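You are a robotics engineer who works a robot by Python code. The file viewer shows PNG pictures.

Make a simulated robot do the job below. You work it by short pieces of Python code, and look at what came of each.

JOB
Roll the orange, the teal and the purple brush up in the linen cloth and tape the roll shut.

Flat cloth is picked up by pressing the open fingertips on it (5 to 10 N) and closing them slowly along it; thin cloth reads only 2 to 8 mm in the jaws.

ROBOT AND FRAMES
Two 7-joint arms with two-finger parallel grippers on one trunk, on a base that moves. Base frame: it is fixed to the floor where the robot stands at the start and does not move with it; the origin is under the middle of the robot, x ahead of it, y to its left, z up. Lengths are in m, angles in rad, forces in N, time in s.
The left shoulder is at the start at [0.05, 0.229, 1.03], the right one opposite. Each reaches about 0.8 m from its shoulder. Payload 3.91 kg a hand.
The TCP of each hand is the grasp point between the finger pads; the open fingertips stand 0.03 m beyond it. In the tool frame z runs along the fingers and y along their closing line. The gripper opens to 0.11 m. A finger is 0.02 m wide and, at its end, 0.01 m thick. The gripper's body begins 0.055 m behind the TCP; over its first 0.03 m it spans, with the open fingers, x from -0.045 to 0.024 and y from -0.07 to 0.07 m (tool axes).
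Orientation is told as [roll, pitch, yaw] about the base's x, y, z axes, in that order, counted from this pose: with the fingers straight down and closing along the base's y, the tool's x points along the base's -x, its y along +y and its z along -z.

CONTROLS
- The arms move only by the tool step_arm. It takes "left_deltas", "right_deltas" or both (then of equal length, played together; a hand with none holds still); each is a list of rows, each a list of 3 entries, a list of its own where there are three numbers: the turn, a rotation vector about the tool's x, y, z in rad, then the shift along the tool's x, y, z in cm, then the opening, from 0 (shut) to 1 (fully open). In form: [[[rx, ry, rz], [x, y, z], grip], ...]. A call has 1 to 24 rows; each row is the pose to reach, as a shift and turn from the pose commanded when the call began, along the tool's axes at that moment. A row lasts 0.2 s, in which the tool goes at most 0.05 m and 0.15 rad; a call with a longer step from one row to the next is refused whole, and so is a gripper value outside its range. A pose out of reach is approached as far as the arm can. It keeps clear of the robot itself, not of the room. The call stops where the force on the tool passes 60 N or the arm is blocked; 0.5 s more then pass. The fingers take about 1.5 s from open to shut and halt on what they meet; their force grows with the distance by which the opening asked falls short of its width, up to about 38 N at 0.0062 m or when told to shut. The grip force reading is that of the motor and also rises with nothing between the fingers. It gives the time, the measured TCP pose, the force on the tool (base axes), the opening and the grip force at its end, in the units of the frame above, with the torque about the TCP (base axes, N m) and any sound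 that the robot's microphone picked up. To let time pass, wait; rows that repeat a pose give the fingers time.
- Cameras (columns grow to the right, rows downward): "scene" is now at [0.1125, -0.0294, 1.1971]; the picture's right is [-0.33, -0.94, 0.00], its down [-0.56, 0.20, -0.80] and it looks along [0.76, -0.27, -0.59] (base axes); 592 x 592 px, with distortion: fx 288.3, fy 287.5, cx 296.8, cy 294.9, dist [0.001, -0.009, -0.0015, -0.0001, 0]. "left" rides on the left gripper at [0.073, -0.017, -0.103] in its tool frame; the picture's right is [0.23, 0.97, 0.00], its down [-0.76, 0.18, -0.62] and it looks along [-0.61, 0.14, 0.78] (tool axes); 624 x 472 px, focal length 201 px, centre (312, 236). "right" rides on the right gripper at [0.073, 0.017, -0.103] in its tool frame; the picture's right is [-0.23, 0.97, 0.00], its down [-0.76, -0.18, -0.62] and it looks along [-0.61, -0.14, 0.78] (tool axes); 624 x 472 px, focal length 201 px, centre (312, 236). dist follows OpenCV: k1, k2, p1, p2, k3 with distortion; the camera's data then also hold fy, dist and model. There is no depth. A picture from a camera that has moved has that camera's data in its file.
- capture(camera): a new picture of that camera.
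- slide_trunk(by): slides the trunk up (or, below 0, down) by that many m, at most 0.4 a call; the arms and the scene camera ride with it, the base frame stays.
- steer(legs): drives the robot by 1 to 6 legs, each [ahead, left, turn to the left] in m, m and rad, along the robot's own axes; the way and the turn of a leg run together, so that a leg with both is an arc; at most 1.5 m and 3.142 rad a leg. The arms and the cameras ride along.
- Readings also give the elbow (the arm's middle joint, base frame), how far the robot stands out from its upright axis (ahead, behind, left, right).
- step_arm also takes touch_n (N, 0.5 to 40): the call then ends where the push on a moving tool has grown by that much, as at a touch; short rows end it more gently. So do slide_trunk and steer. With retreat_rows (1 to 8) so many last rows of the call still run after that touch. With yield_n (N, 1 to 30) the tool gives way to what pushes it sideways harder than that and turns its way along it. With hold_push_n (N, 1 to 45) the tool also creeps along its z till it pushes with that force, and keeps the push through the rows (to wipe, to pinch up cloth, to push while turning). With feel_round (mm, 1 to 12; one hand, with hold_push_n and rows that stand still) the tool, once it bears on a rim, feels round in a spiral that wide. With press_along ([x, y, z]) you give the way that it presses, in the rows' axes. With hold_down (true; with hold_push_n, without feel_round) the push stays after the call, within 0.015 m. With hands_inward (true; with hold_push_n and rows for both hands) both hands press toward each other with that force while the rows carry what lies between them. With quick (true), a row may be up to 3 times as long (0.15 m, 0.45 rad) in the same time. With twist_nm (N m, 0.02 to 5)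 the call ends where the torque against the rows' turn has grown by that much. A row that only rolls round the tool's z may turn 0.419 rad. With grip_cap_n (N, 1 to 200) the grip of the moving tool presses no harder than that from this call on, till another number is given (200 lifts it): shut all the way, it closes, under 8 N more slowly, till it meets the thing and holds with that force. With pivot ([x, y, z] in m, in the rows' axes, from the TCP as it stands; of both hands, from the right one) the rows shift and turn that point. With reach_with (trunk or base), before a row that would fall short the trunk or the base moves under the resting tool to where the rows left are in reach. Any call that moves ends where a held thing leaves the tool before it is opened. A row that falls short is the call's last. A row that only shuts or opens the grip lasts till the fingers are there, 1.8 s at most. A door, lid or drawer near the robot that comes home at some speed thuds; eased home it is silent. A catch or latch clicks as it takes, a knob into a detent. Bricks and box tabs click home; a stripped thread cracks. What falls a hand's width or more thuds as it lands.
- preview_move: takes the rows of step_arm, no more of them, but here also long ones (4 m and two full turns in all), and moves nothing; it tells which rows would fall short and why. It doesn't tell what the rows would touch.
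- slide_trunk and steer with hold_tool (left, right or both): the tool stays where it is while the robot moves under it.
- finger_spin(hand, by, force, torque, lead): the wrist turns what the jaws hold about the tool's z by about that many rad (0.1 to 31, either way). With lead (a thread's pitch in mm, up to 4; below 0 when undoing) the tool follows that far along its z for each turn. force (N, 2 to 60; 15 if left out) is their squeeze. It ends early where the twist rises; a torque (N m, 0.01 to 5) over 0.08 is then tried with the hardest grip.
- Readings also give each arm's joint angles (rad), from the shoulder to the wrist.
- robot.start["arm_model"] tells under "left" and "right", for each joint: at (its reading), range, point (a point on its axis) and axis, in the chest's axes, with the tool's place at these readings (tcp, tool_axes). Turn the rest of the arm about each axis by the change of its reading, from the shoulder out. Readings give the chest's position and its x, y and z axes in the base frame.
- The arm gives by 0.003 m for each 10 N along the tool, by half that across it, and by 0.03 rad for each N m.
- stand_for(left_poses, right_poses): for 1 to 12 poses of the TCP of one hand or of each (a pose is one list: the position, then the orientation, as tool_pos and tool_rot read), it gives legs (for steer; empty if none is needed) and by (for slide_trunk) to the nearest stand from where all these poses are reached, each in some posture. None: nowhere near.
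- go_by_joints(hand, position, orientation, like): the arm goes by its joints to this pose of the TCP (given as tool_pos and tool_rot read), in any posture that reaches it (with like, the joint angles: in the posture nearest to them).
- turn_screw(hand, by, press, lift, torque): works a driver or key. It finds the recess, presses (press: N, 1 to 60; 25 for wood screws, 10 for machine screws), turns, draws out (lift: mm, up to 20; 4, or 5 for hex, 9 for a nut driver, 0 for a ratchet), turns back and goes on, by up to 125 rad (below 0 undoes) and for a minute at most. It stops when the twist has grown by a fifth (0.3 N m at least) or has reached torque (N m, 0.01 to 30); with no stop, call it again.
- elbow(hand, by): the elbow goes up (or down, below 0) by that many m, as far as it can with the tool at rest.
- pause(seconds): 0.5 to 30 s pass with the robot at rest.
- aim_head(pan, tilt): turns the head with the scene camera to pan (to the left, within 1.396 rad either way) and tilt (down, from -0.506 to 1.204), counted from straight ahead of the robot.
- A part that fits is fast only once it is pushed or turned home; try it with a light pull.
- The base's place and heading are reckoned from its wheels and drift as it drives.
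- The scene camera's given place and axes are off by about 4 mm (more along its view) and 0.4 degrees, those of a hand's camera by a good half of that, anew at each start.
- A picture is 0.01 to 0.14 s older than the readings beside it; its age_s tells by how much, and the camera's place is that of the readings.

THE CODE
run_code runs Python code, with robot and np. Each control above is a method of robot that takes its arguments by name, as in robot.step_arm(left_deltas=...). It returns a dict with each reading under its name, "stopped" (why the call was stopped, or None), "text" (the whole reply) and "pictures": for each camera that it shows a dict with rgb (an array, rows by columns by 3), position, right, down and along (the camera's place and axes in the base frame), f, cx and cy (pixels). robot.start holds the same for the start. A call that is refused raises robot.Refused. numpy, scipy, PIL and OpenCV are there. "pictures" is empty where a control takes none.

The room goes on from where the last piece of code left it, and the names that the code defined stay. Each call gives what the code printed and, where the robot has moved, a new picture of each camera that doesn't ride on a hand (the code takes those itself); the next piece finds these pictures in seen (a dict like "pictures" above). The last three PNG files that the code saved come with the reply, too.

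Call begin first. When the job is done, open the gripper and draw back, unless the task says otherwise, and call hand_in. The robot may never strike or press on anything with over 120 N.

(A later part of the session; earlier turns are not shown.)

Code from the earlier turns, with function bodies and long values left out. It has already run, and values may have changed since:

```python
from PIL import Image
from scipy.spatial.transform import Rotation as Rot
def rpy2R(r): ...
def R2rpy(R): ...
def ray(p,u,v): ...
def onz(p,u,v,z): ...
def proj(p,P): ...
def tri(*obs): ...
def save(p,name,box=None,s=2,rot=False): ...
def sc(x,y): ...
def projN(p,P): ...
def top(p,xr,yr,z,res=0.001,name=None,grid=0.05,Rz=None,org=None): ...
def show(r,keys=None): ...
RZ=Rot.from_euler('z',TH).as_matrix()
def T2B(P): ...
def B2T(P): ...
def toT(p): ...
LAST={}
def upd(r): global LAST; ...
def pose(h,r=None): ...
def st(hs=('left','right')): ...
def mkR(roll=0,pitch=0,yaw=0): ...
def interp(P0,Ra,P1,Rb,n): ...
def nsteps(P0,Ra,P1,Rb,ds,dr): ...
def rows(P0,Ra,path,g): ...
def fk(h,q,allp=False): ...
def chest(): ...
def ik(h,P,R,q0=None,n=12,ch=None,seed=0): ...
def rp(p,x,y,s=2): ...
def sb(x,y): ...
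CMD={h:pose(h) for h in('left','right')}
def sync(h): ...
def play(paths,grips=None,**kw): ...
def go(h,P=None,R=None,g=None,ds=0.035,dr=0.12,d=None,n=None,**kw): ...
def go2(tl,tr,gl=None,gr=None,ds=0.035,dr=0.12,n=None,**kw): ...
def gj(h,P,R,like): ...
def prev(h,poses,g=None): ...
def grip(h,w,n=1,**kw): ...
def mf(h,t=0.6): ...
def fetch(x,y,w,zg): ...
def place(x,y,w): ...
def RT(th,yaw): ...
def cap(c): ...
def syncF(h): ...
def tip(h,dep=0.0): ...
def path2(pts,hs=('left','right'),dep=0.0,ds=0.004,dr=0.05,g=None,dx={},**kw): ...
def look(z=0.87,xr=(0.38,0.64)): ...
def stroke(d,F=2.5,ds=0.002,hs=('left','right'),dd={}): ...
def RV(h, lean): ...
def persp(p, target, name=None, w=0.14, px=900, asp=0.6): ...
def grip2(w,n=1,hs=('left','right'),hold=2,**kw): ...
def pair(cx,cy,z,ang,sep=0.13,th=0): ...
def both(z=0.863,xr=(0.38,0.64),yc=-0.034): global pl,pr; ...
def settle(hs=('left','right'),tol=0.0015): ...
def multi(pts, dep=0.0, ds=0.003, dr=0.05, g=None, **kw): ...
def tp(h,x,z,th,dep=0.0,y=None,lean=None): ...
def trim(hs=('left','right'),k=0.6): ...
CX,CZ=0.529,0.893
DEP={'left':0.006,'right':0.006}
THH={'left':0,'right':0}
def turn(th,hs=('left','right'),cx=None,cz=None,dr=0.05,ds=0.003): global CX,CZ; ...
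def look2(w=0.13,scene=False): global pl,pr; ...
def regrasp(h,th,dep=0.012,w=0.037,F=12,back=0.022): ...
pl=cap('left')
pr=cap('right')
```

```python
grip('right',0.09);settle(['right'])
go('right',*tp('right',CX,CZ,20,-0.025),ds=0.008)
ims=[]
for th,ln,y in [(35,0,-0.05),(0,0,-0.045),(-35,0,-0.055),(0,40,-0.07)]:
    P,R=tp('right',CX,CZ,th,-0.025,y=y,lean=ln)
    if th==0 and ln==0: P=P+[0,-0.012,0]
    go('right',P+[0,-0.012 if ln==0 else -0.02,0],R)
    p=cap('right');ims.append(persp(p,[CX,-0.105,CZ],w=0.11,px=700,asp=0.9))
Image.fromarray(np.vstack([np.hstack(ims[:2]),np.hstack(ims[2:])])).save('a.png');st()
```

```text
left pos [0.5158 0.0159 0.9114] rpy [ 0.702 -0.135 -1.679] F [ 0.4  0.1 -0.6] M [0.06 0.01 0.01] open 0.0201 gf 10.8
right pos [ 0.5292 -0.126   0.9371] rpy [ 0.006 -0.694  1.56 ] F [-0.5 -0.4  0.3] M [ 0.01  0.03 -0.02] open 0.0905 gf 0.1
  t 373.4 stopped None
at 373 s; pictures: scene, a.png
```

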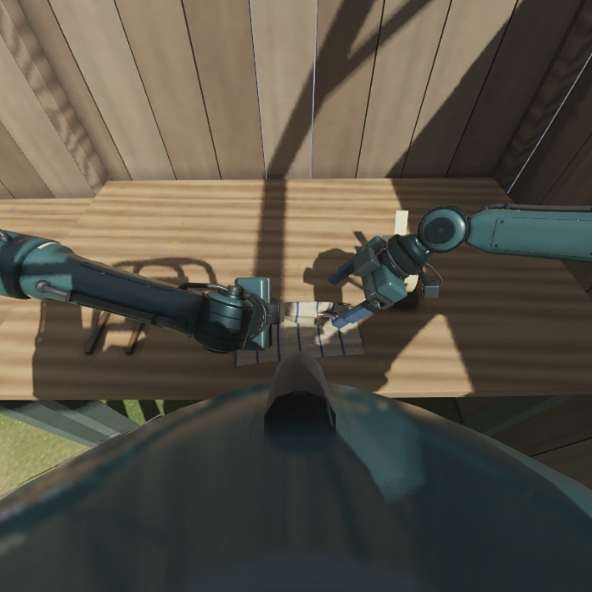

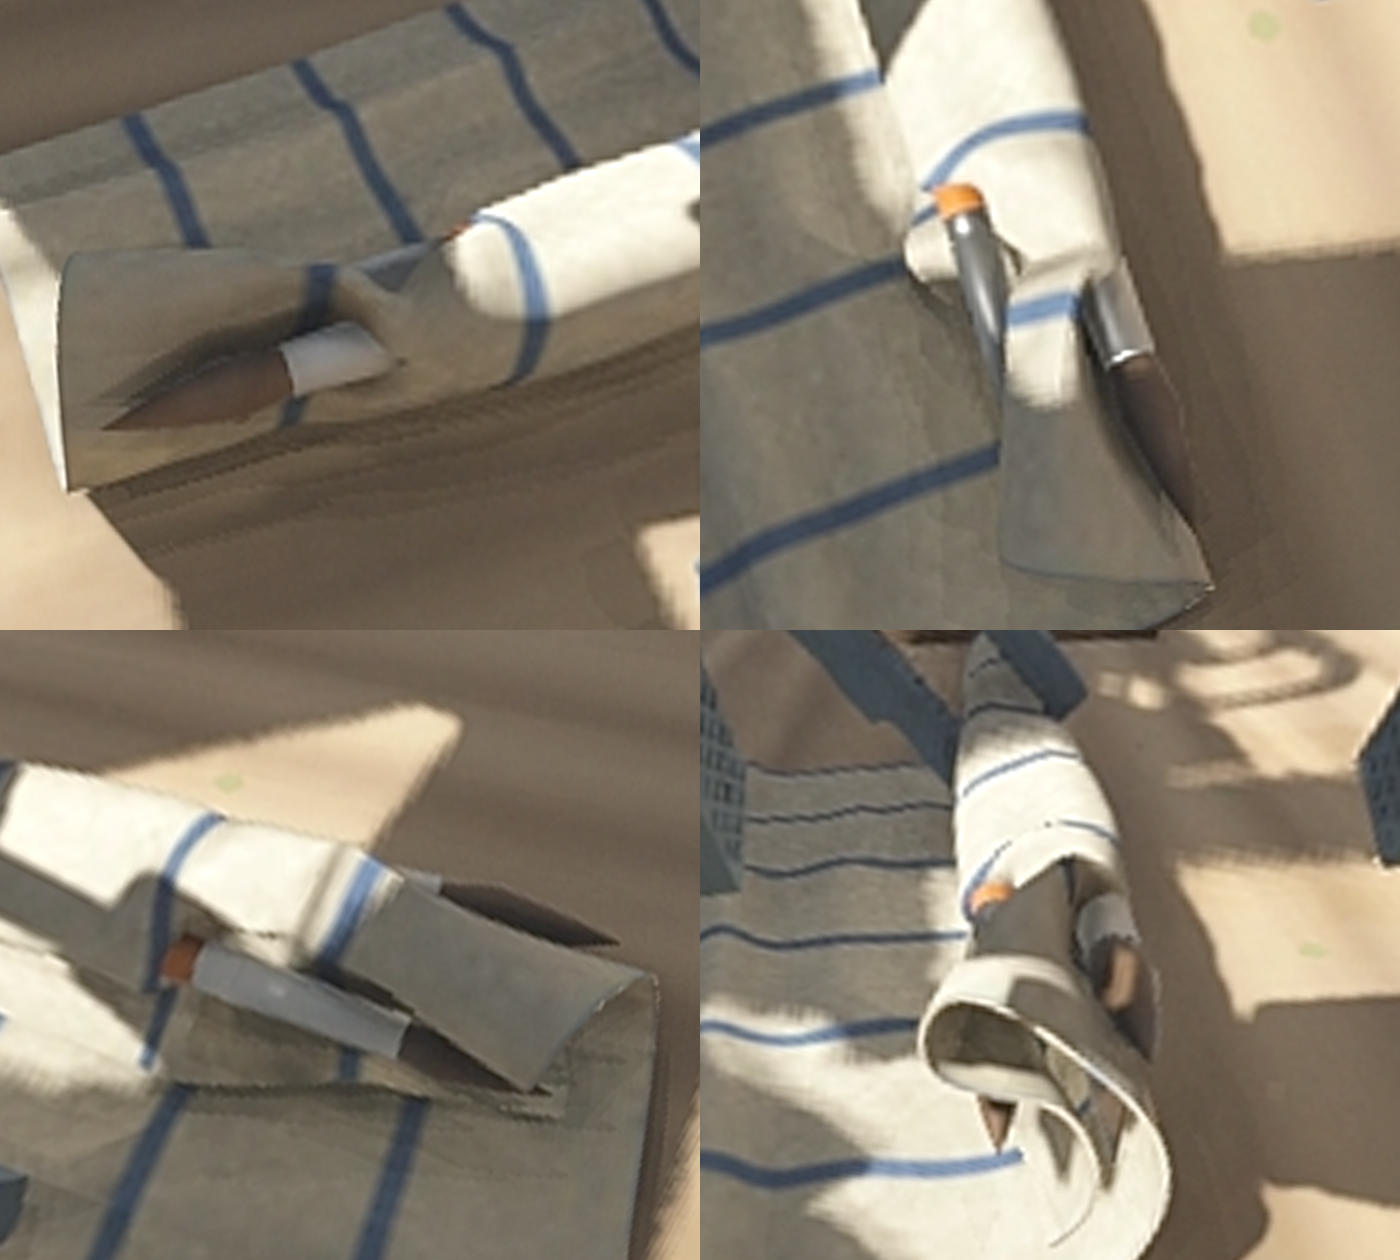

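```python
upd(robot.pause(seconds=0.5));st()
go('right',*tp('right',CX,0.945,0,0.0,y=-0.115,lean=10))
turn(-10,hs=('left',),cx=0.538,cz=0.882)
turn(0,hs=('left',),cx=0.546,cz=0.873);st()
look2()
```

```text
left pos [0.5159 0.0159 0.9114] rpy [ 0.702 -0.135 -1.679] F [-0.8 -0.6 -0.1] M [ 0.02 -0.02  0.01] open 0.0201 gf 9.7
right pos [ 0.529  -0.1259  0.9371] rpy [ 0.004 -0.692  1.562] F [-0.7  0.4 -0.3] M [-0.01 -0.02  0.02] open 0.0905 gf 0.0
  t 373.9 stopped None
left pos [0.5485 0.0163 0.8958] rpy [-0.006 -0.181 -1.564] F [-0.7 -0.6 -0.1] M [-0.01 -0.   -0.01] open 0.0201 gf 10.7
right pos [ 0.53   -0.1205  0.9743] rpy [ 0.002 -0.17   1.565] F [-0.2  0.6 -0.4] M [-0.    0.05 -0.02] open 0.0905 gf 0.1
  t 379.5 stopped None
ctr [0.5484 0.012  0.8722] [ 0.5299 -0.1175  0.9566] open 0.0201 0.0905 F [-0.7 -0.6 -0.1] [-0.2  0.6 -0.4]
at 381 s; pictures: scene, a.png, b.png
```

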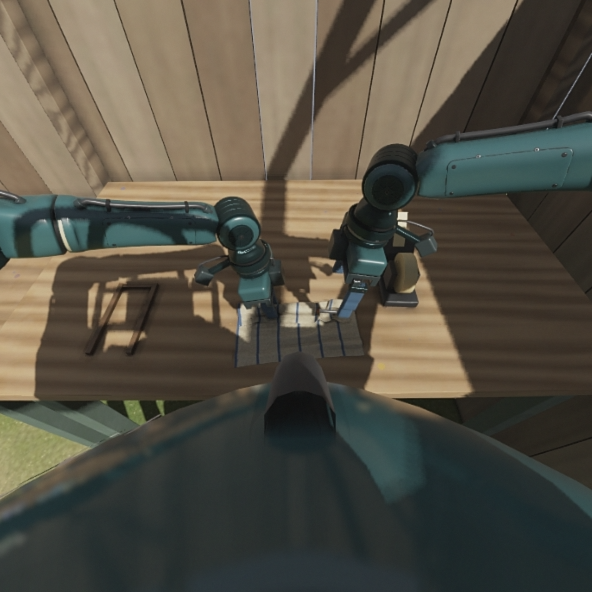

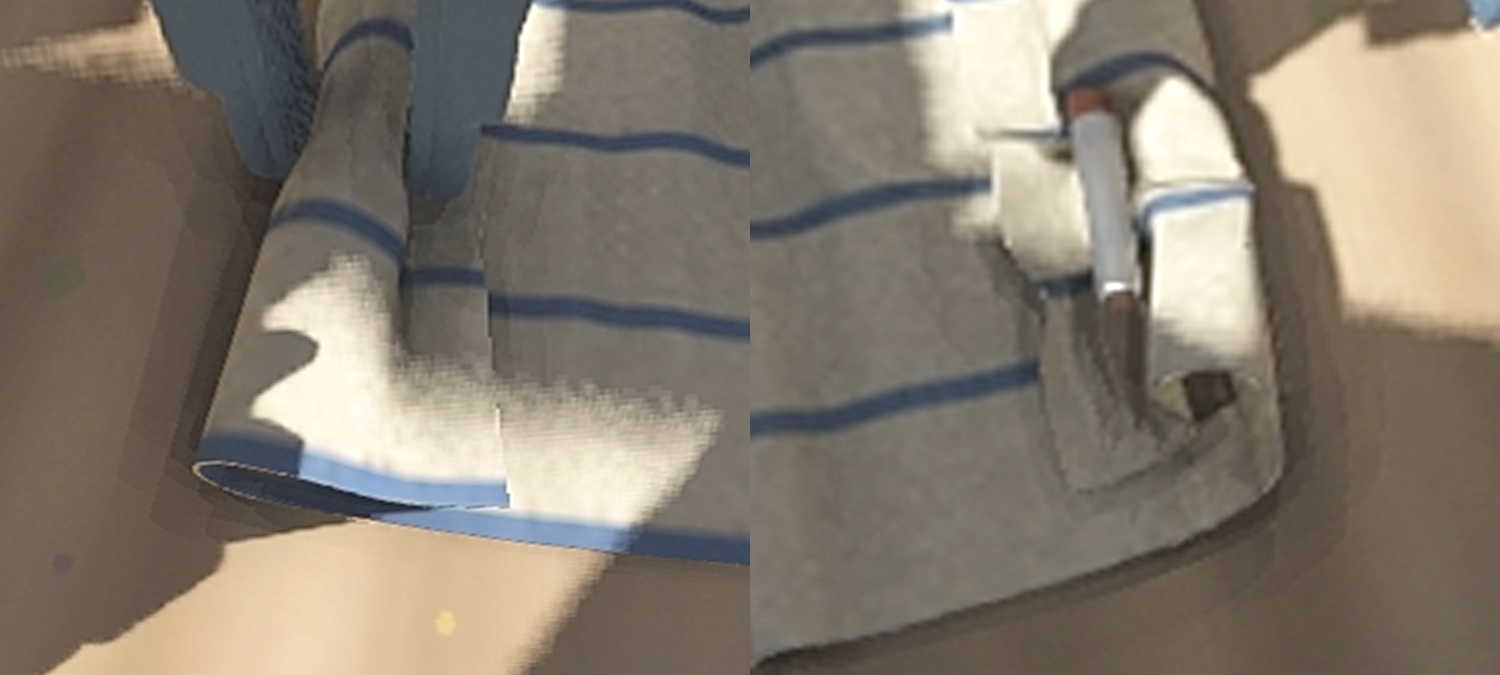

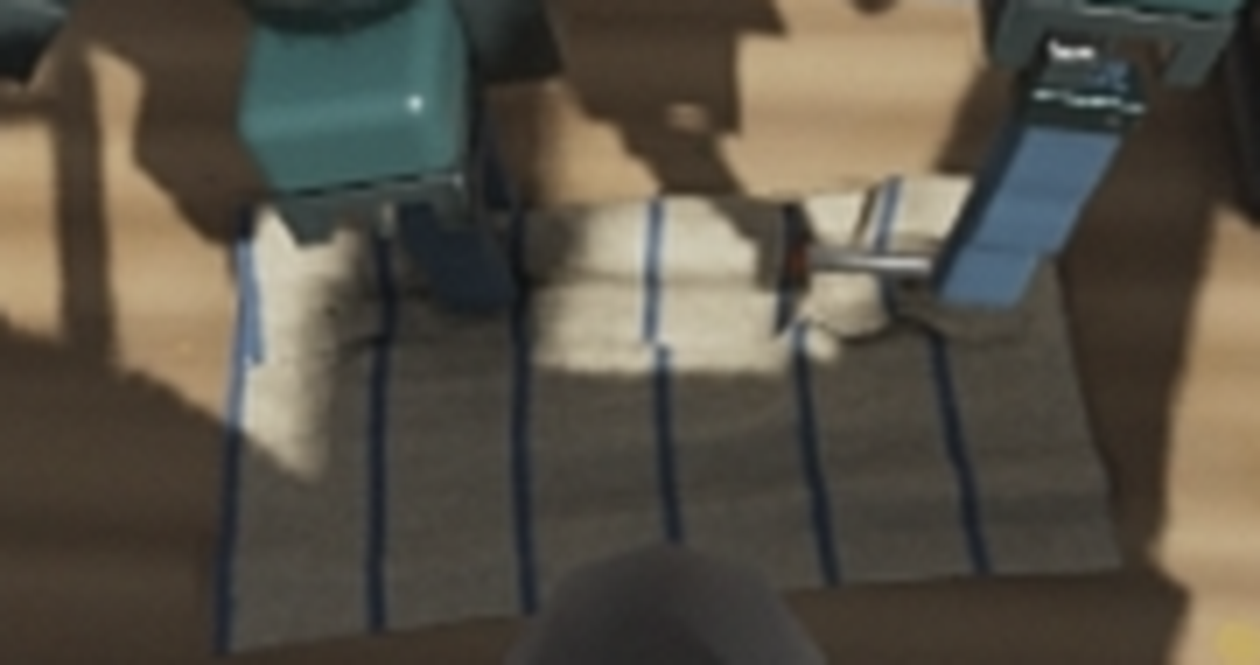

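```python
turn(0,hs=('left',),cx=0.546,cz=0.8712)
grip('left',0.034,n=4,grip_cap_n=200);settle(['left'])
go('left',*tp('left',0.548,0.90,0),ds=0.006)
go2(tp('left',0.55,0.925,0,y=0.04,lean=0),tp('right',0.59,0.925,0,y=-0.09,lean=0),gl=0.9,gr=0.9);settle()
look(z=0.868,xr=(0.42,0.60))
pr=cap('right');persp(pr,[0.55,-0.105,0.87],'right.png',w=0.12,px=1100,asp=0.8);
```

```text
tips [0.5501 0.0414 0.9238] [ 0.592  -0.09    0.9261] open 0.099 0.0992 F [-0.6 -0.1  0. ] [ 0.  -0.7 -0.2]
at 389 s; pictures: scene, a.png, left.png, right.png
```

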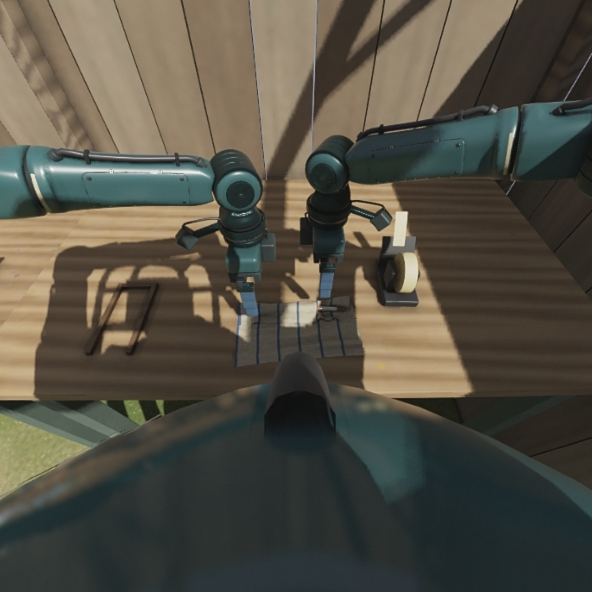

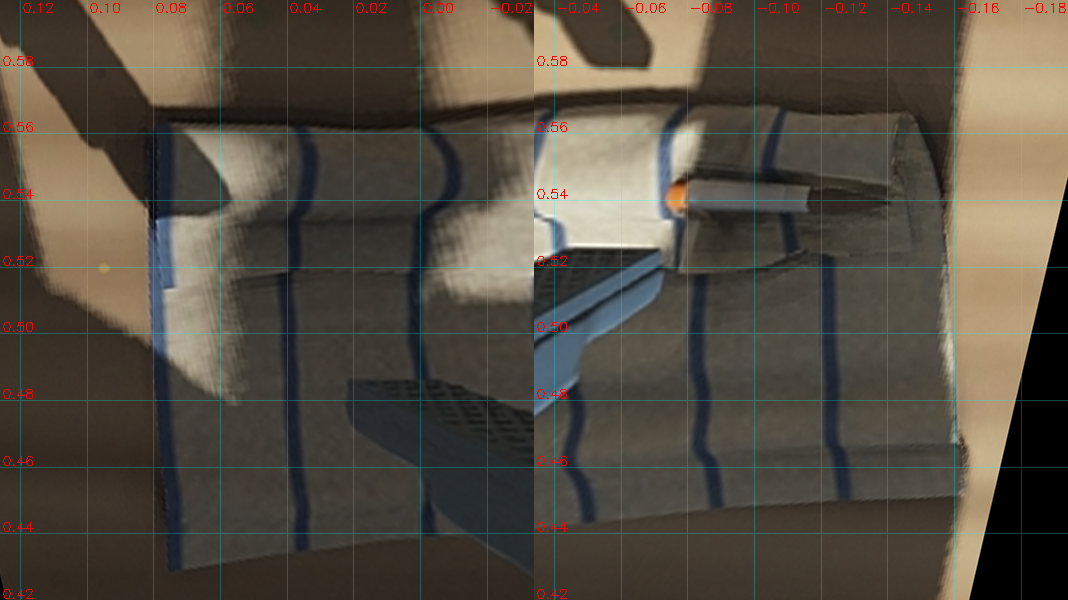

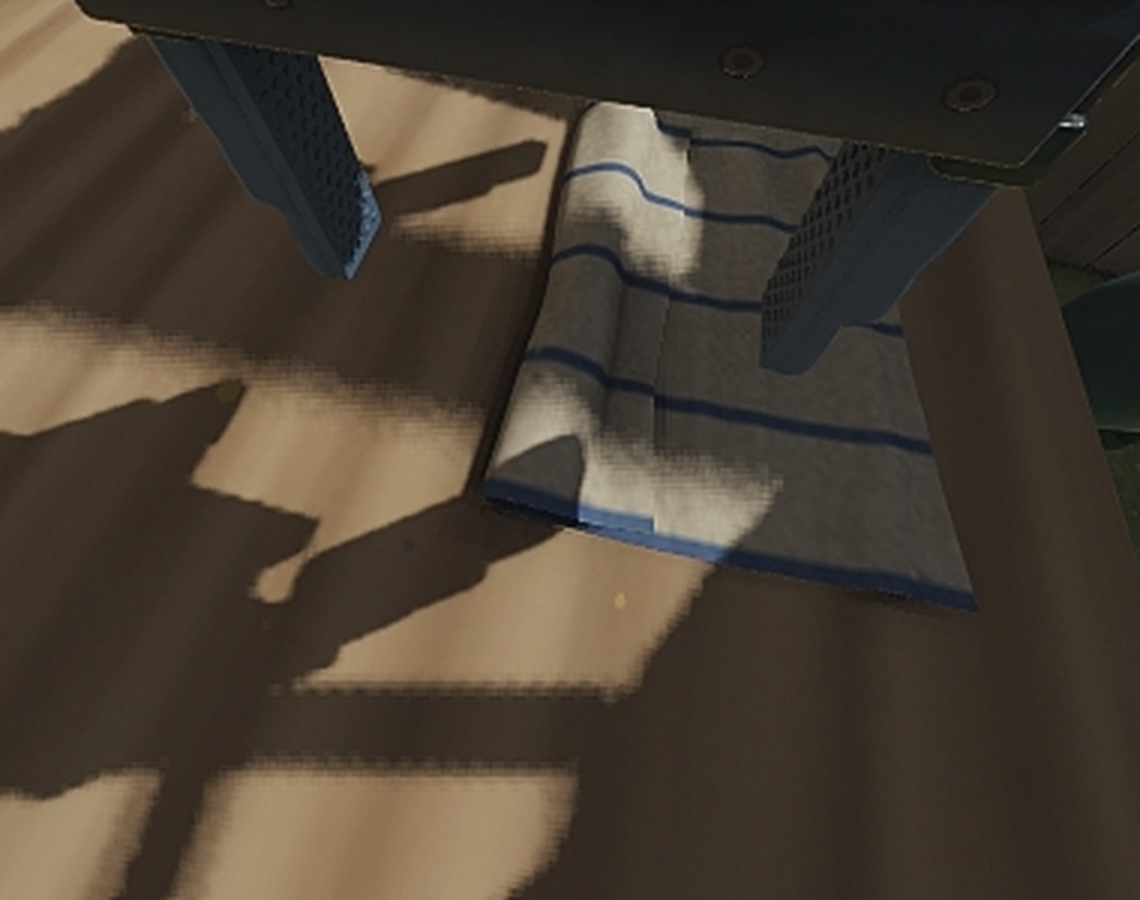

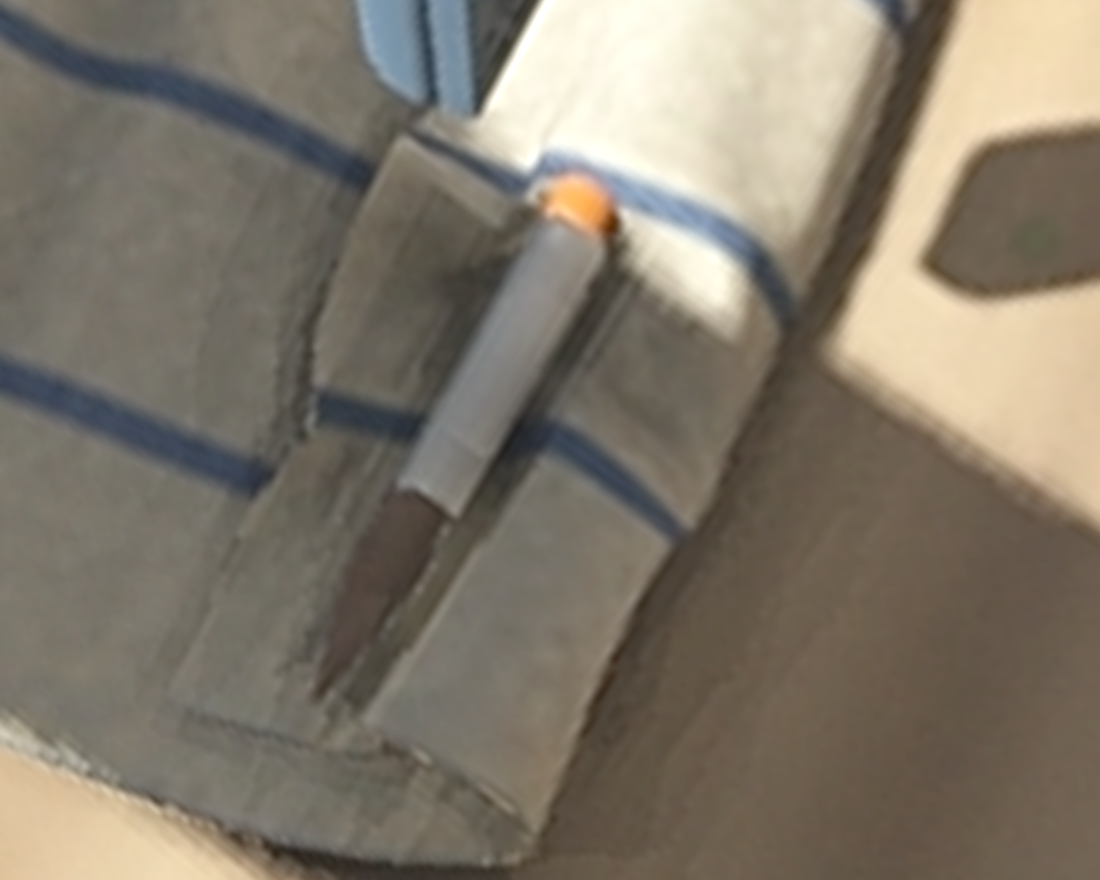

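```python
go('right',*tp('right',0.57,0.91,35,0.0,y=-0.075,lean=0))
p=cap('right');a=persp(p,[0.555,-0.105,0.868],w=0.12,px=750,asp=0.9)
go('right',*tp('right',0.50,0.925,0,0.0,y=-0.10,lean=20))
go('right',*tp('right',0.49,0.915,0,0.0,y=-0.125,lean=48))
p=cap('right');b=persp(p,[0.55,-0.14,0.868],w=0.09,px=750,asp=0.9)
Image.fromarray(np.hstack([a,b])).save('a.png')
go('left',*tp('left',0.55,0.915,0,0.0,y=0.07,lean=55))
p=cap('left');persp(p,[0.55,0.07,0.868],'left.png',w=0.08,px=900,asp=0.7);
```

```text
at 395 s; pictures: scene, a.png, left.png
```

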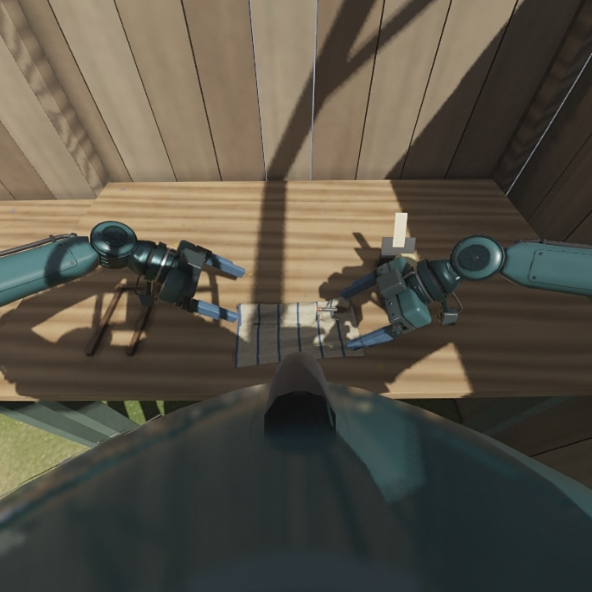

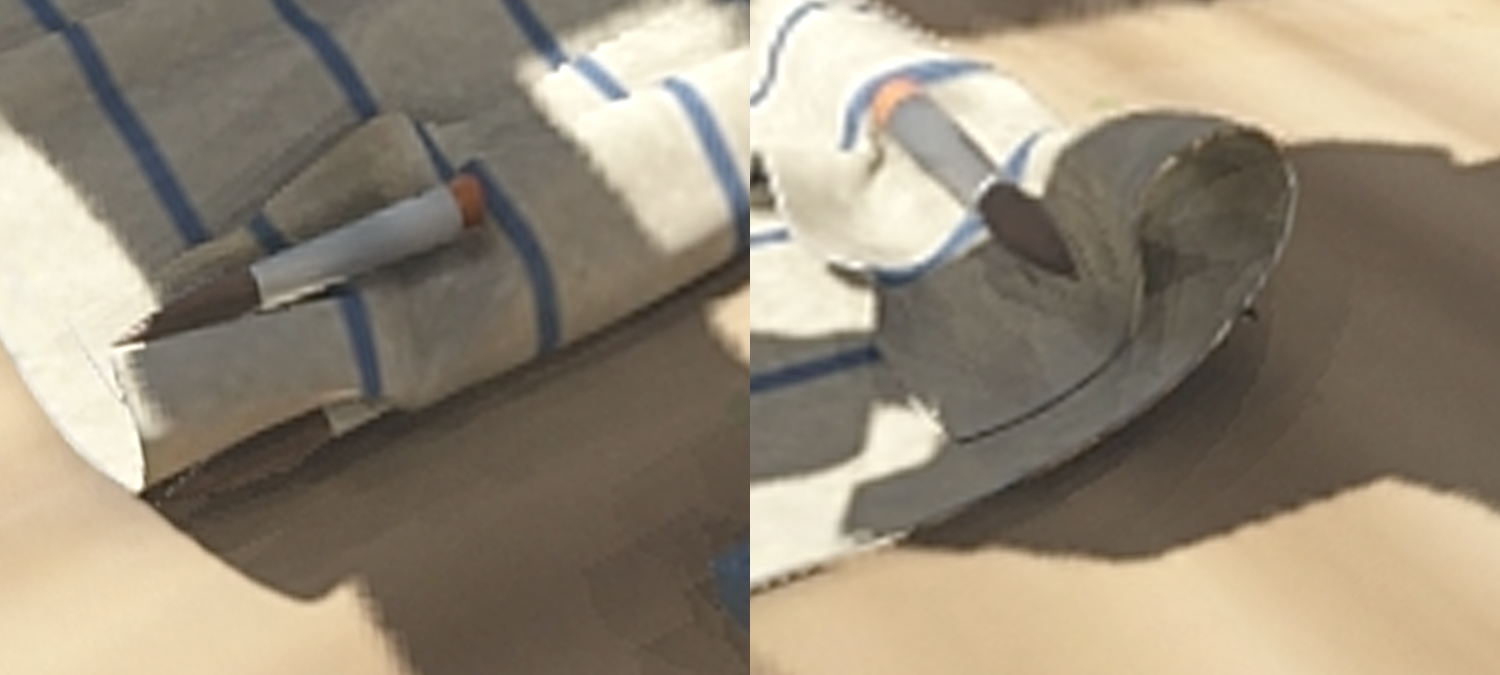

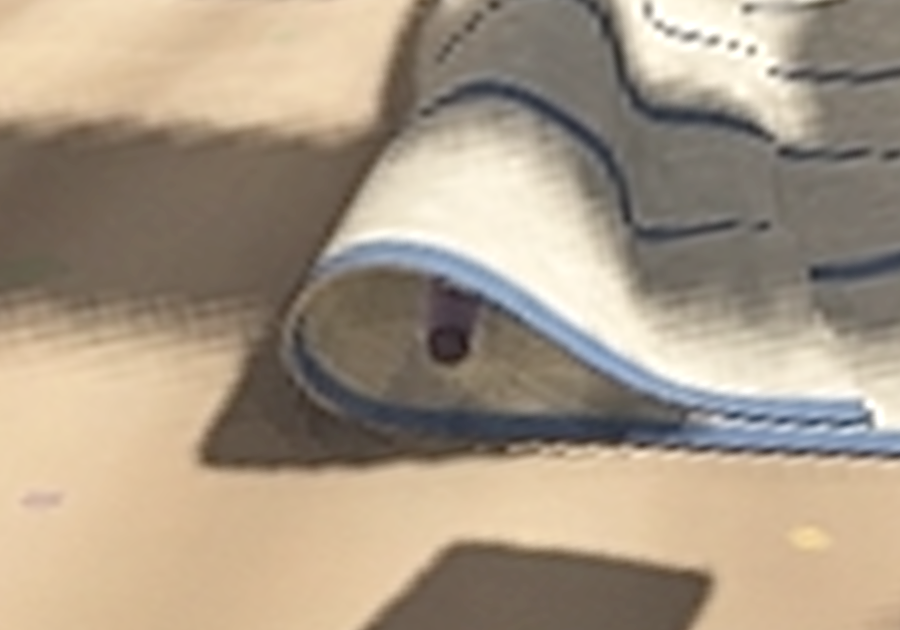

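```python
def pp(p,target,x,y,w,px,asp):
    # a pixel of a persp() view as an observation for tri()
    o=p['position'];a=np.array(target,float)-o;a/=np.linalg.norm(a)
    r=np.cross(a,[0,0,1.]);r/=np.linalg.norm(r);d=np.cross(a,r)
    P=np.array(target)+(x/px-0.5)*w*r+(y/px-asp/2)*w*d
    u,v=proj(p,P);return (p,u,v)
pR3=cap('right')
o1=pp(pR3,[0.55,-0.14,0.868],1000-750,195,0.09,750,0.9);o2=pp(pr,[0.55,-0.105,0.87],430,497,0.12,1100,0.8)
print('ferrule end',tri(o1,o2))
o1=pp(pR3,[0.55,-0.14,0.868],903-750,110,0.09,750,0.9);o2=pp(pr,[0.55,-0.105,0.87],575,228,0.12,1100,0.8)
print('ferrule start',tri(o1,o2))
o1=pp(pR3,[0.55,-0.14,0.868],1076-750,277,0.09,750,0.9);o2=pp(pr,[0.55,-0.105,0.87],315,700,0.12,1100,0.8)
print('tip',tri(o1,o2))
go2(tp('left',0.53,0.95,0,y=0.12,lean=15),tp('right',0.52,0.93,0,y=-0.11,lean=15))
go('right',*tp('right',0.541,0.90,0,y=-0.1,lean=0),g=0.017/0.11);settle(['right']);trim(['right'])
p=cap('right');top(p,(0.50,0.59),(-0.17,-0.03),0.874,res=0.00015,name='a.png',grid=0.01);st()
```

```text
ferrule end (array([ 0.5432, -0.119 ,  0.8801]), [[0.6, 0.1], [-0.6, -0.2]])
ferrule start (array([ 0.5439, -0.085 ,  0.88  ]), [[-0.0, -0.0], [-0.0, -0.0]])
tip (array([ 0.5418, -0.1424,  0.8794]), [[0.8, 0.2], [-0.7, -0.3]])
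left pos [0.5307 0.1305 0.9787] rpy [-0.004 -0.26  -1.562] F [ 0.5 -0.4  0.2] M [ 0.01 -0.02  0.02] open 0.099 gf 0.0
right pos [ 0.5429 -0.0997  0.93  ] rpy [0.008 0.01  1.57 ] F [-0.3 -0.4  0.5] M [-0.02  0.01  0.  ] open 0.0168 gf 0.1
  t 399.3 stopped None
at 399 s; pictures: scene, a.png
```

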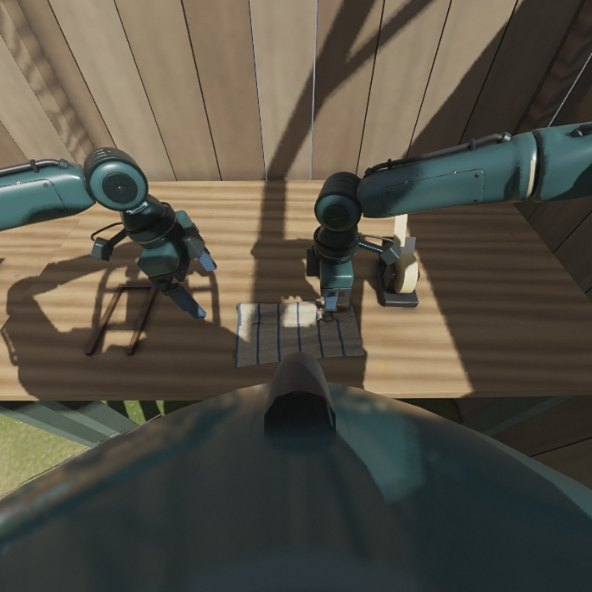

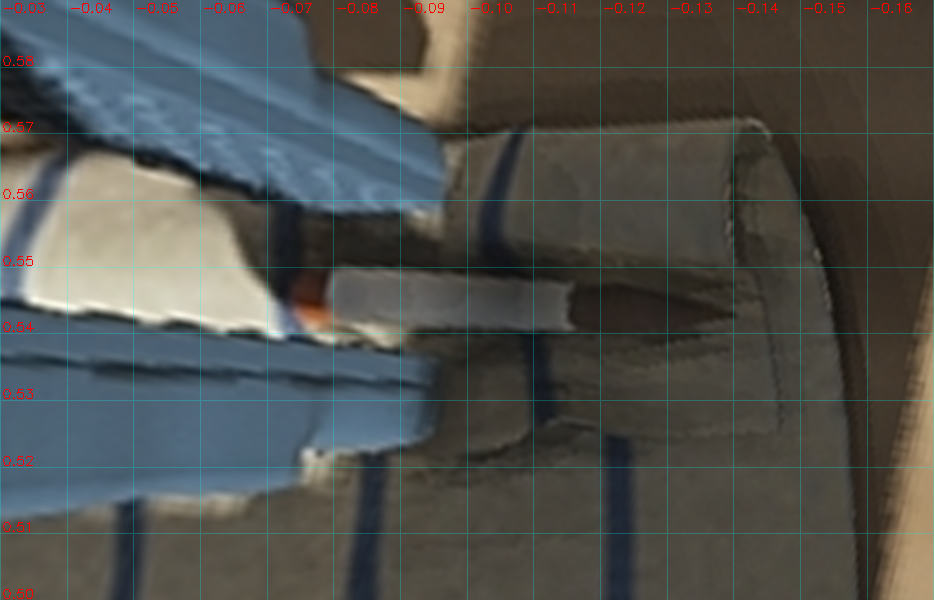

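```python
go('right',*tp('right',0.5438,0.885,0,y=-0.102,lean=0),ds=0.006)
go('right',*tp('right',0.5438,0.8748,0,y=-0.102,lean=0),ds=0.003);st(['right'])
grip('right',0,grip_cap_n=8);settle(['right']);st(['right'])
def rp_(x,z,yaw,y=-0.102):
    R=Rot.from_euler('z',np.radians(yaw)).as_matrix()@RT(0,90);return np.array([x,y,z+0.03]),R
go('right',*rp_(0.546,0.885,0),ds=0.002)
go('right',*rp_(0.556,0.893,-2),ds=0.002)
pl=cap('left');persp(pl,[0.55,0.03,0.875],'left.png',w=0.16,px=1000,asp=0.7)
pr=cap('right');persp(pr,[0.55,-0.11,0.875],'right.png',w=0.13,px=1000,asp=0.7)
s=cap('scene');save(s,'b.png',(215,275,385,375),7);st()
```

```text
right pos [ 0.5438 -0.1017  0.905 ] rpy [0.007 0.01  1.57 ] F [-1.  -0.3  0.5] M [-0.01  0.03  0.03] open 0.0168 gf 0.0
  t 401.2 stopped None
right pos [ 0.544  -0.1018  0.9049] rpy [0.007 0.01  1.57 ] F [ 0.5  0.1 -0.1] M [ 0.02 -0.01 -0.03] open 0.0071 gf 23.3
  t 402.7 stopped None
left pos [0.5307 0.1304 0.9787] rpy [-0.004 -0.26  -1.562] F [-0.2 -0.5 -0.3] M [-0.01 -0.01  0.04] open 0.099 gf 0.1
right pos [ 0.5554 -0.1019  0.9231] rpy [0.007 0.002 1.536] F [-0.7 -0.6  0. ] M [-0.01  0.01 -0.05] open 0.0071 gf 23.6
  t 406.3 stopped None
at 407 s; pictures: scene, left.png, right.png, b.png
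```

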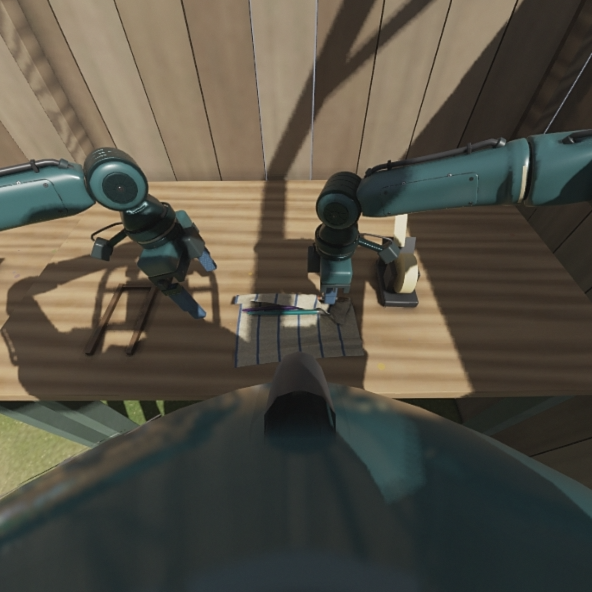

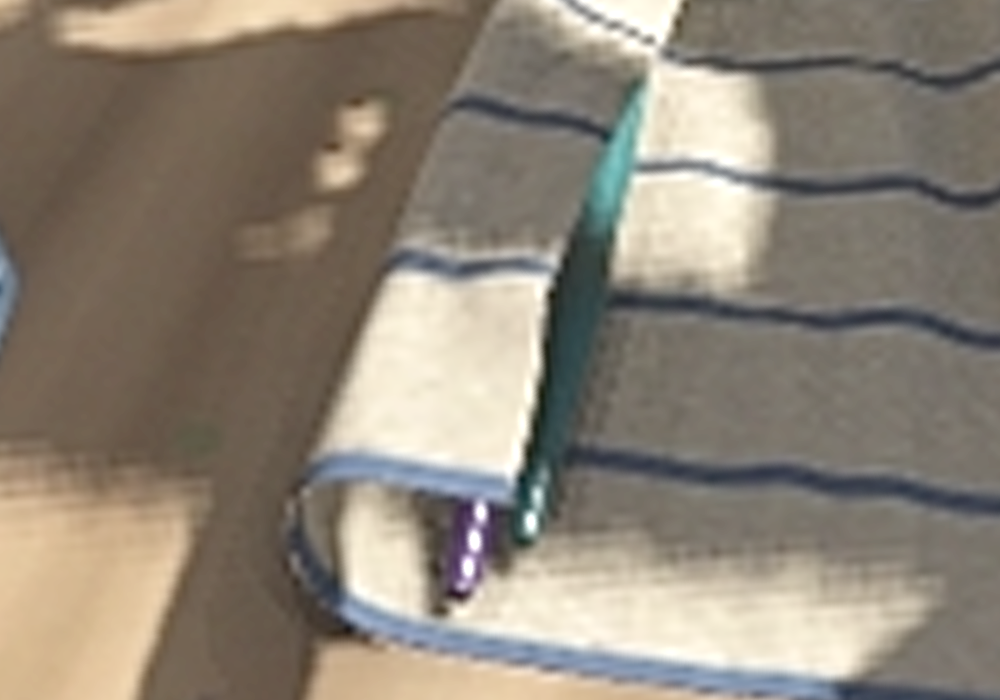

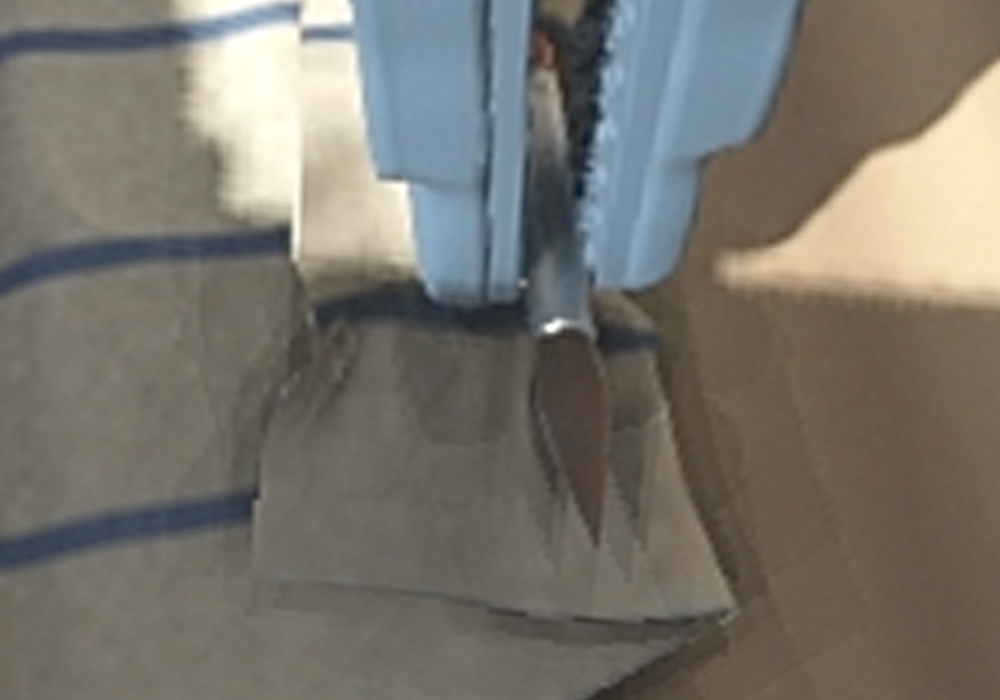

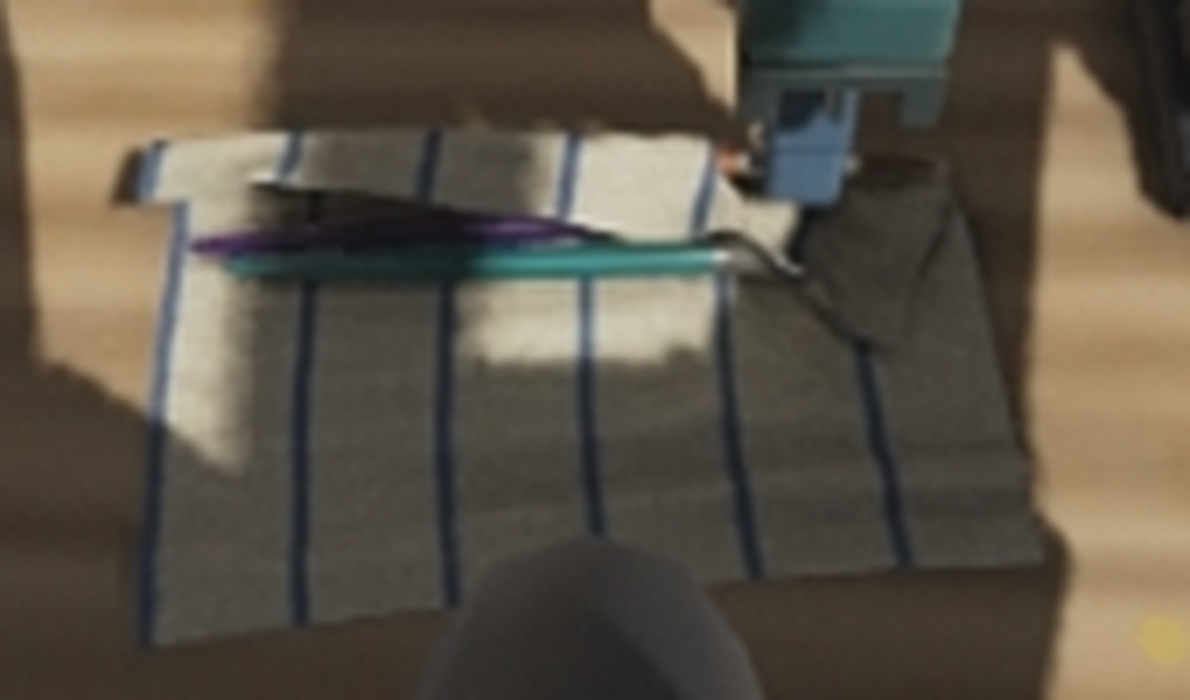

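```python
go('right',*rp_(0.570,0.892,-6),ds=0.002,dr=0.02)
go('right',*rp_(0.583,0.882,-10),ds=0.002,dr=0.02)
go('right',*rp_(0.588,0.871,-11),ds=0.002,dr=0.02)
pl=cap('left');persp(pl,[0.57,0.03,0.87],'left.png',w=0.18,px=1000,asp=0.7)
pr=cap('right');persp(pr,[0.57,-0.11,0.87],'right.png',w=0.13,px=1000,asp=0.7)
s=cap('scene');save(s,'b.png',(215,265,385,375),7);st()
```

```text
left pos [0.5307 0.1304 0.9787] rpy [-0.004 -0.26  -1.562] F [-0.   0.2  0. ] M [-0.02 -0.05 -0.04] open 0.099 gf 0.1
right pos [ 0.588  -0.1025  0.9002] rpy [0.007 0.008 1.382] F [-0.1 -0.1 -0.3] M [-0.03  0.03  0.01] open 0.0071 gf 23.6
  t 412.6 stopped None
at 414 s; pictures: scene, left.png, right.png, b.png
```

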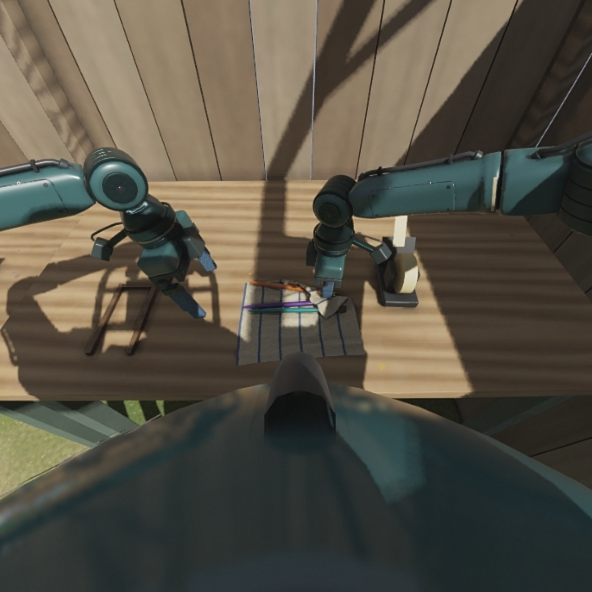

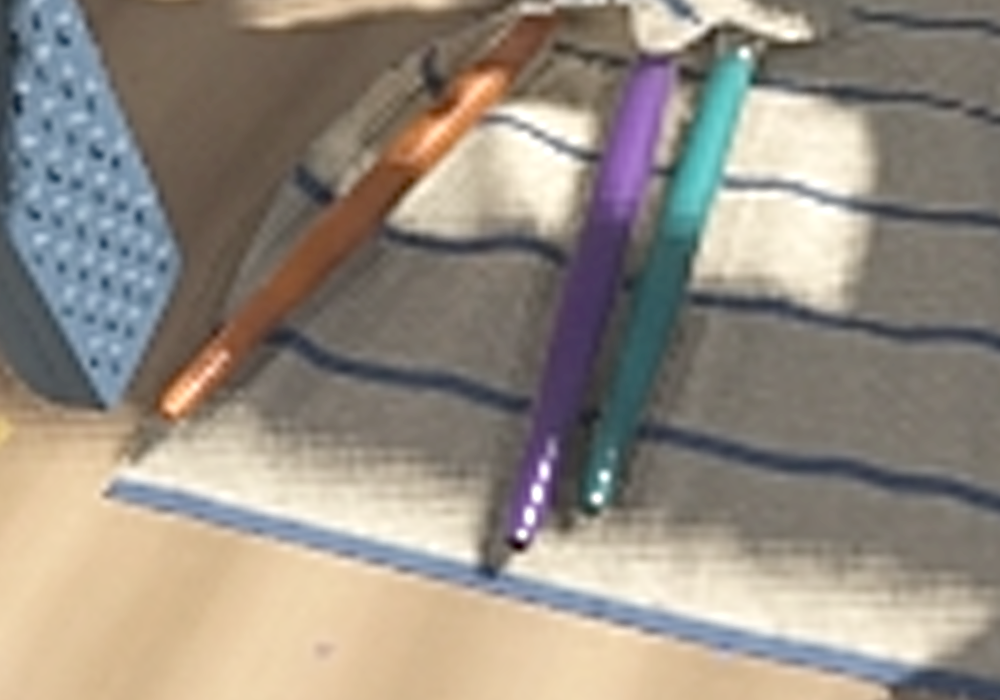

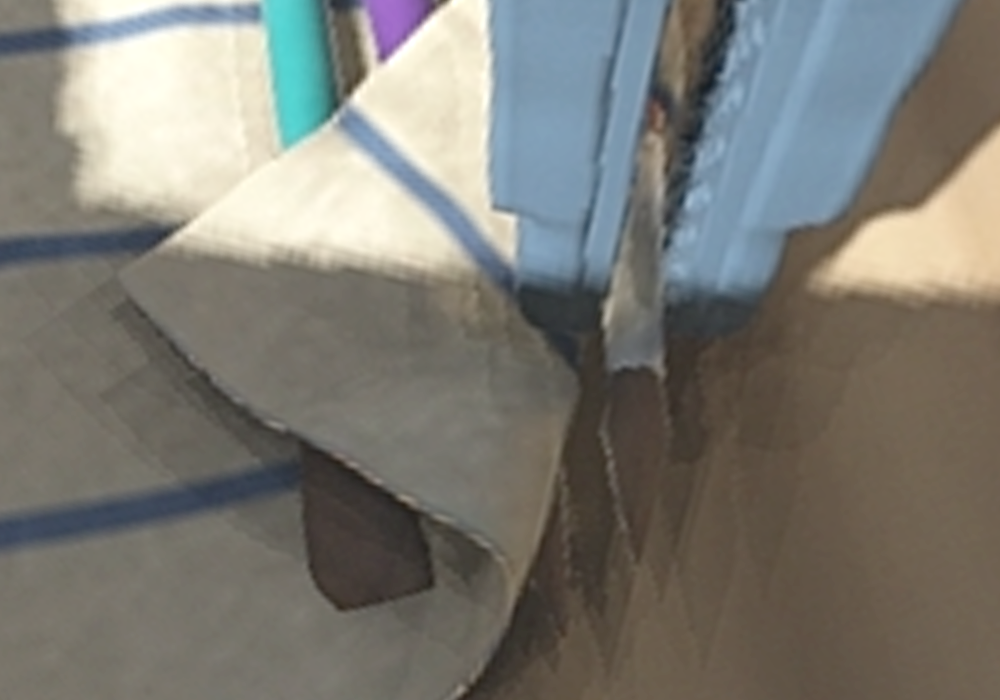

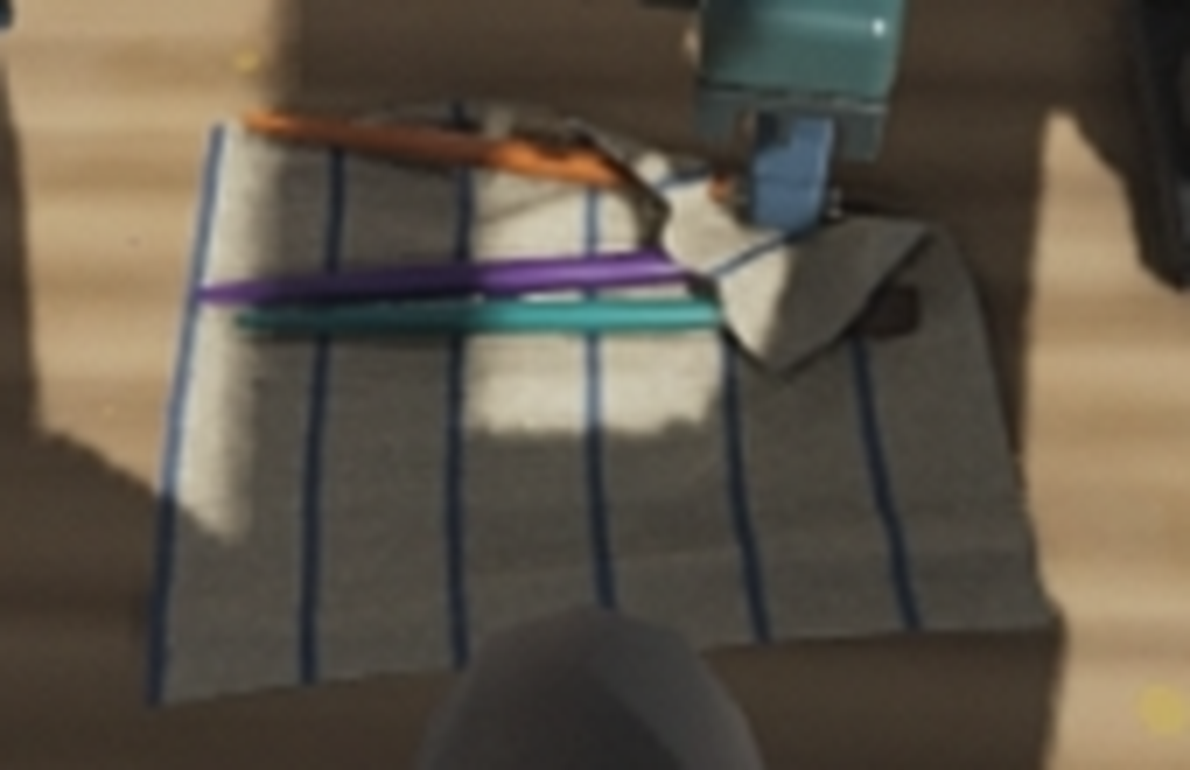

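```python
go('right',*rp_(0.588,0.865,-11),ds=0.002,dr=0.02)
grip('right',0.015,n=2,grip_cap_n=200);settle(['right'])
go('right',*rp_(0.588,0.90,-11),ds=0.005)
go2(tp('left',0.58,0.92,0,y=0.02,lean=0),tp('right',0.53,0.92,0,y=-0.125,lean=0),gl=0.7,gr=0.7);settle()
look(z=0.866,xr=(0.42,0.66))
```

```text
tips [0.5836 0.0229 0.9191] [ 0.5293 -0.1242  0.9188] open 0.077 0.0774 F [0.3 0.5 1.1] [-0.2  0.1 -0.3]
at 422 s; pictures: scene, a.png, left.png, right.png
```

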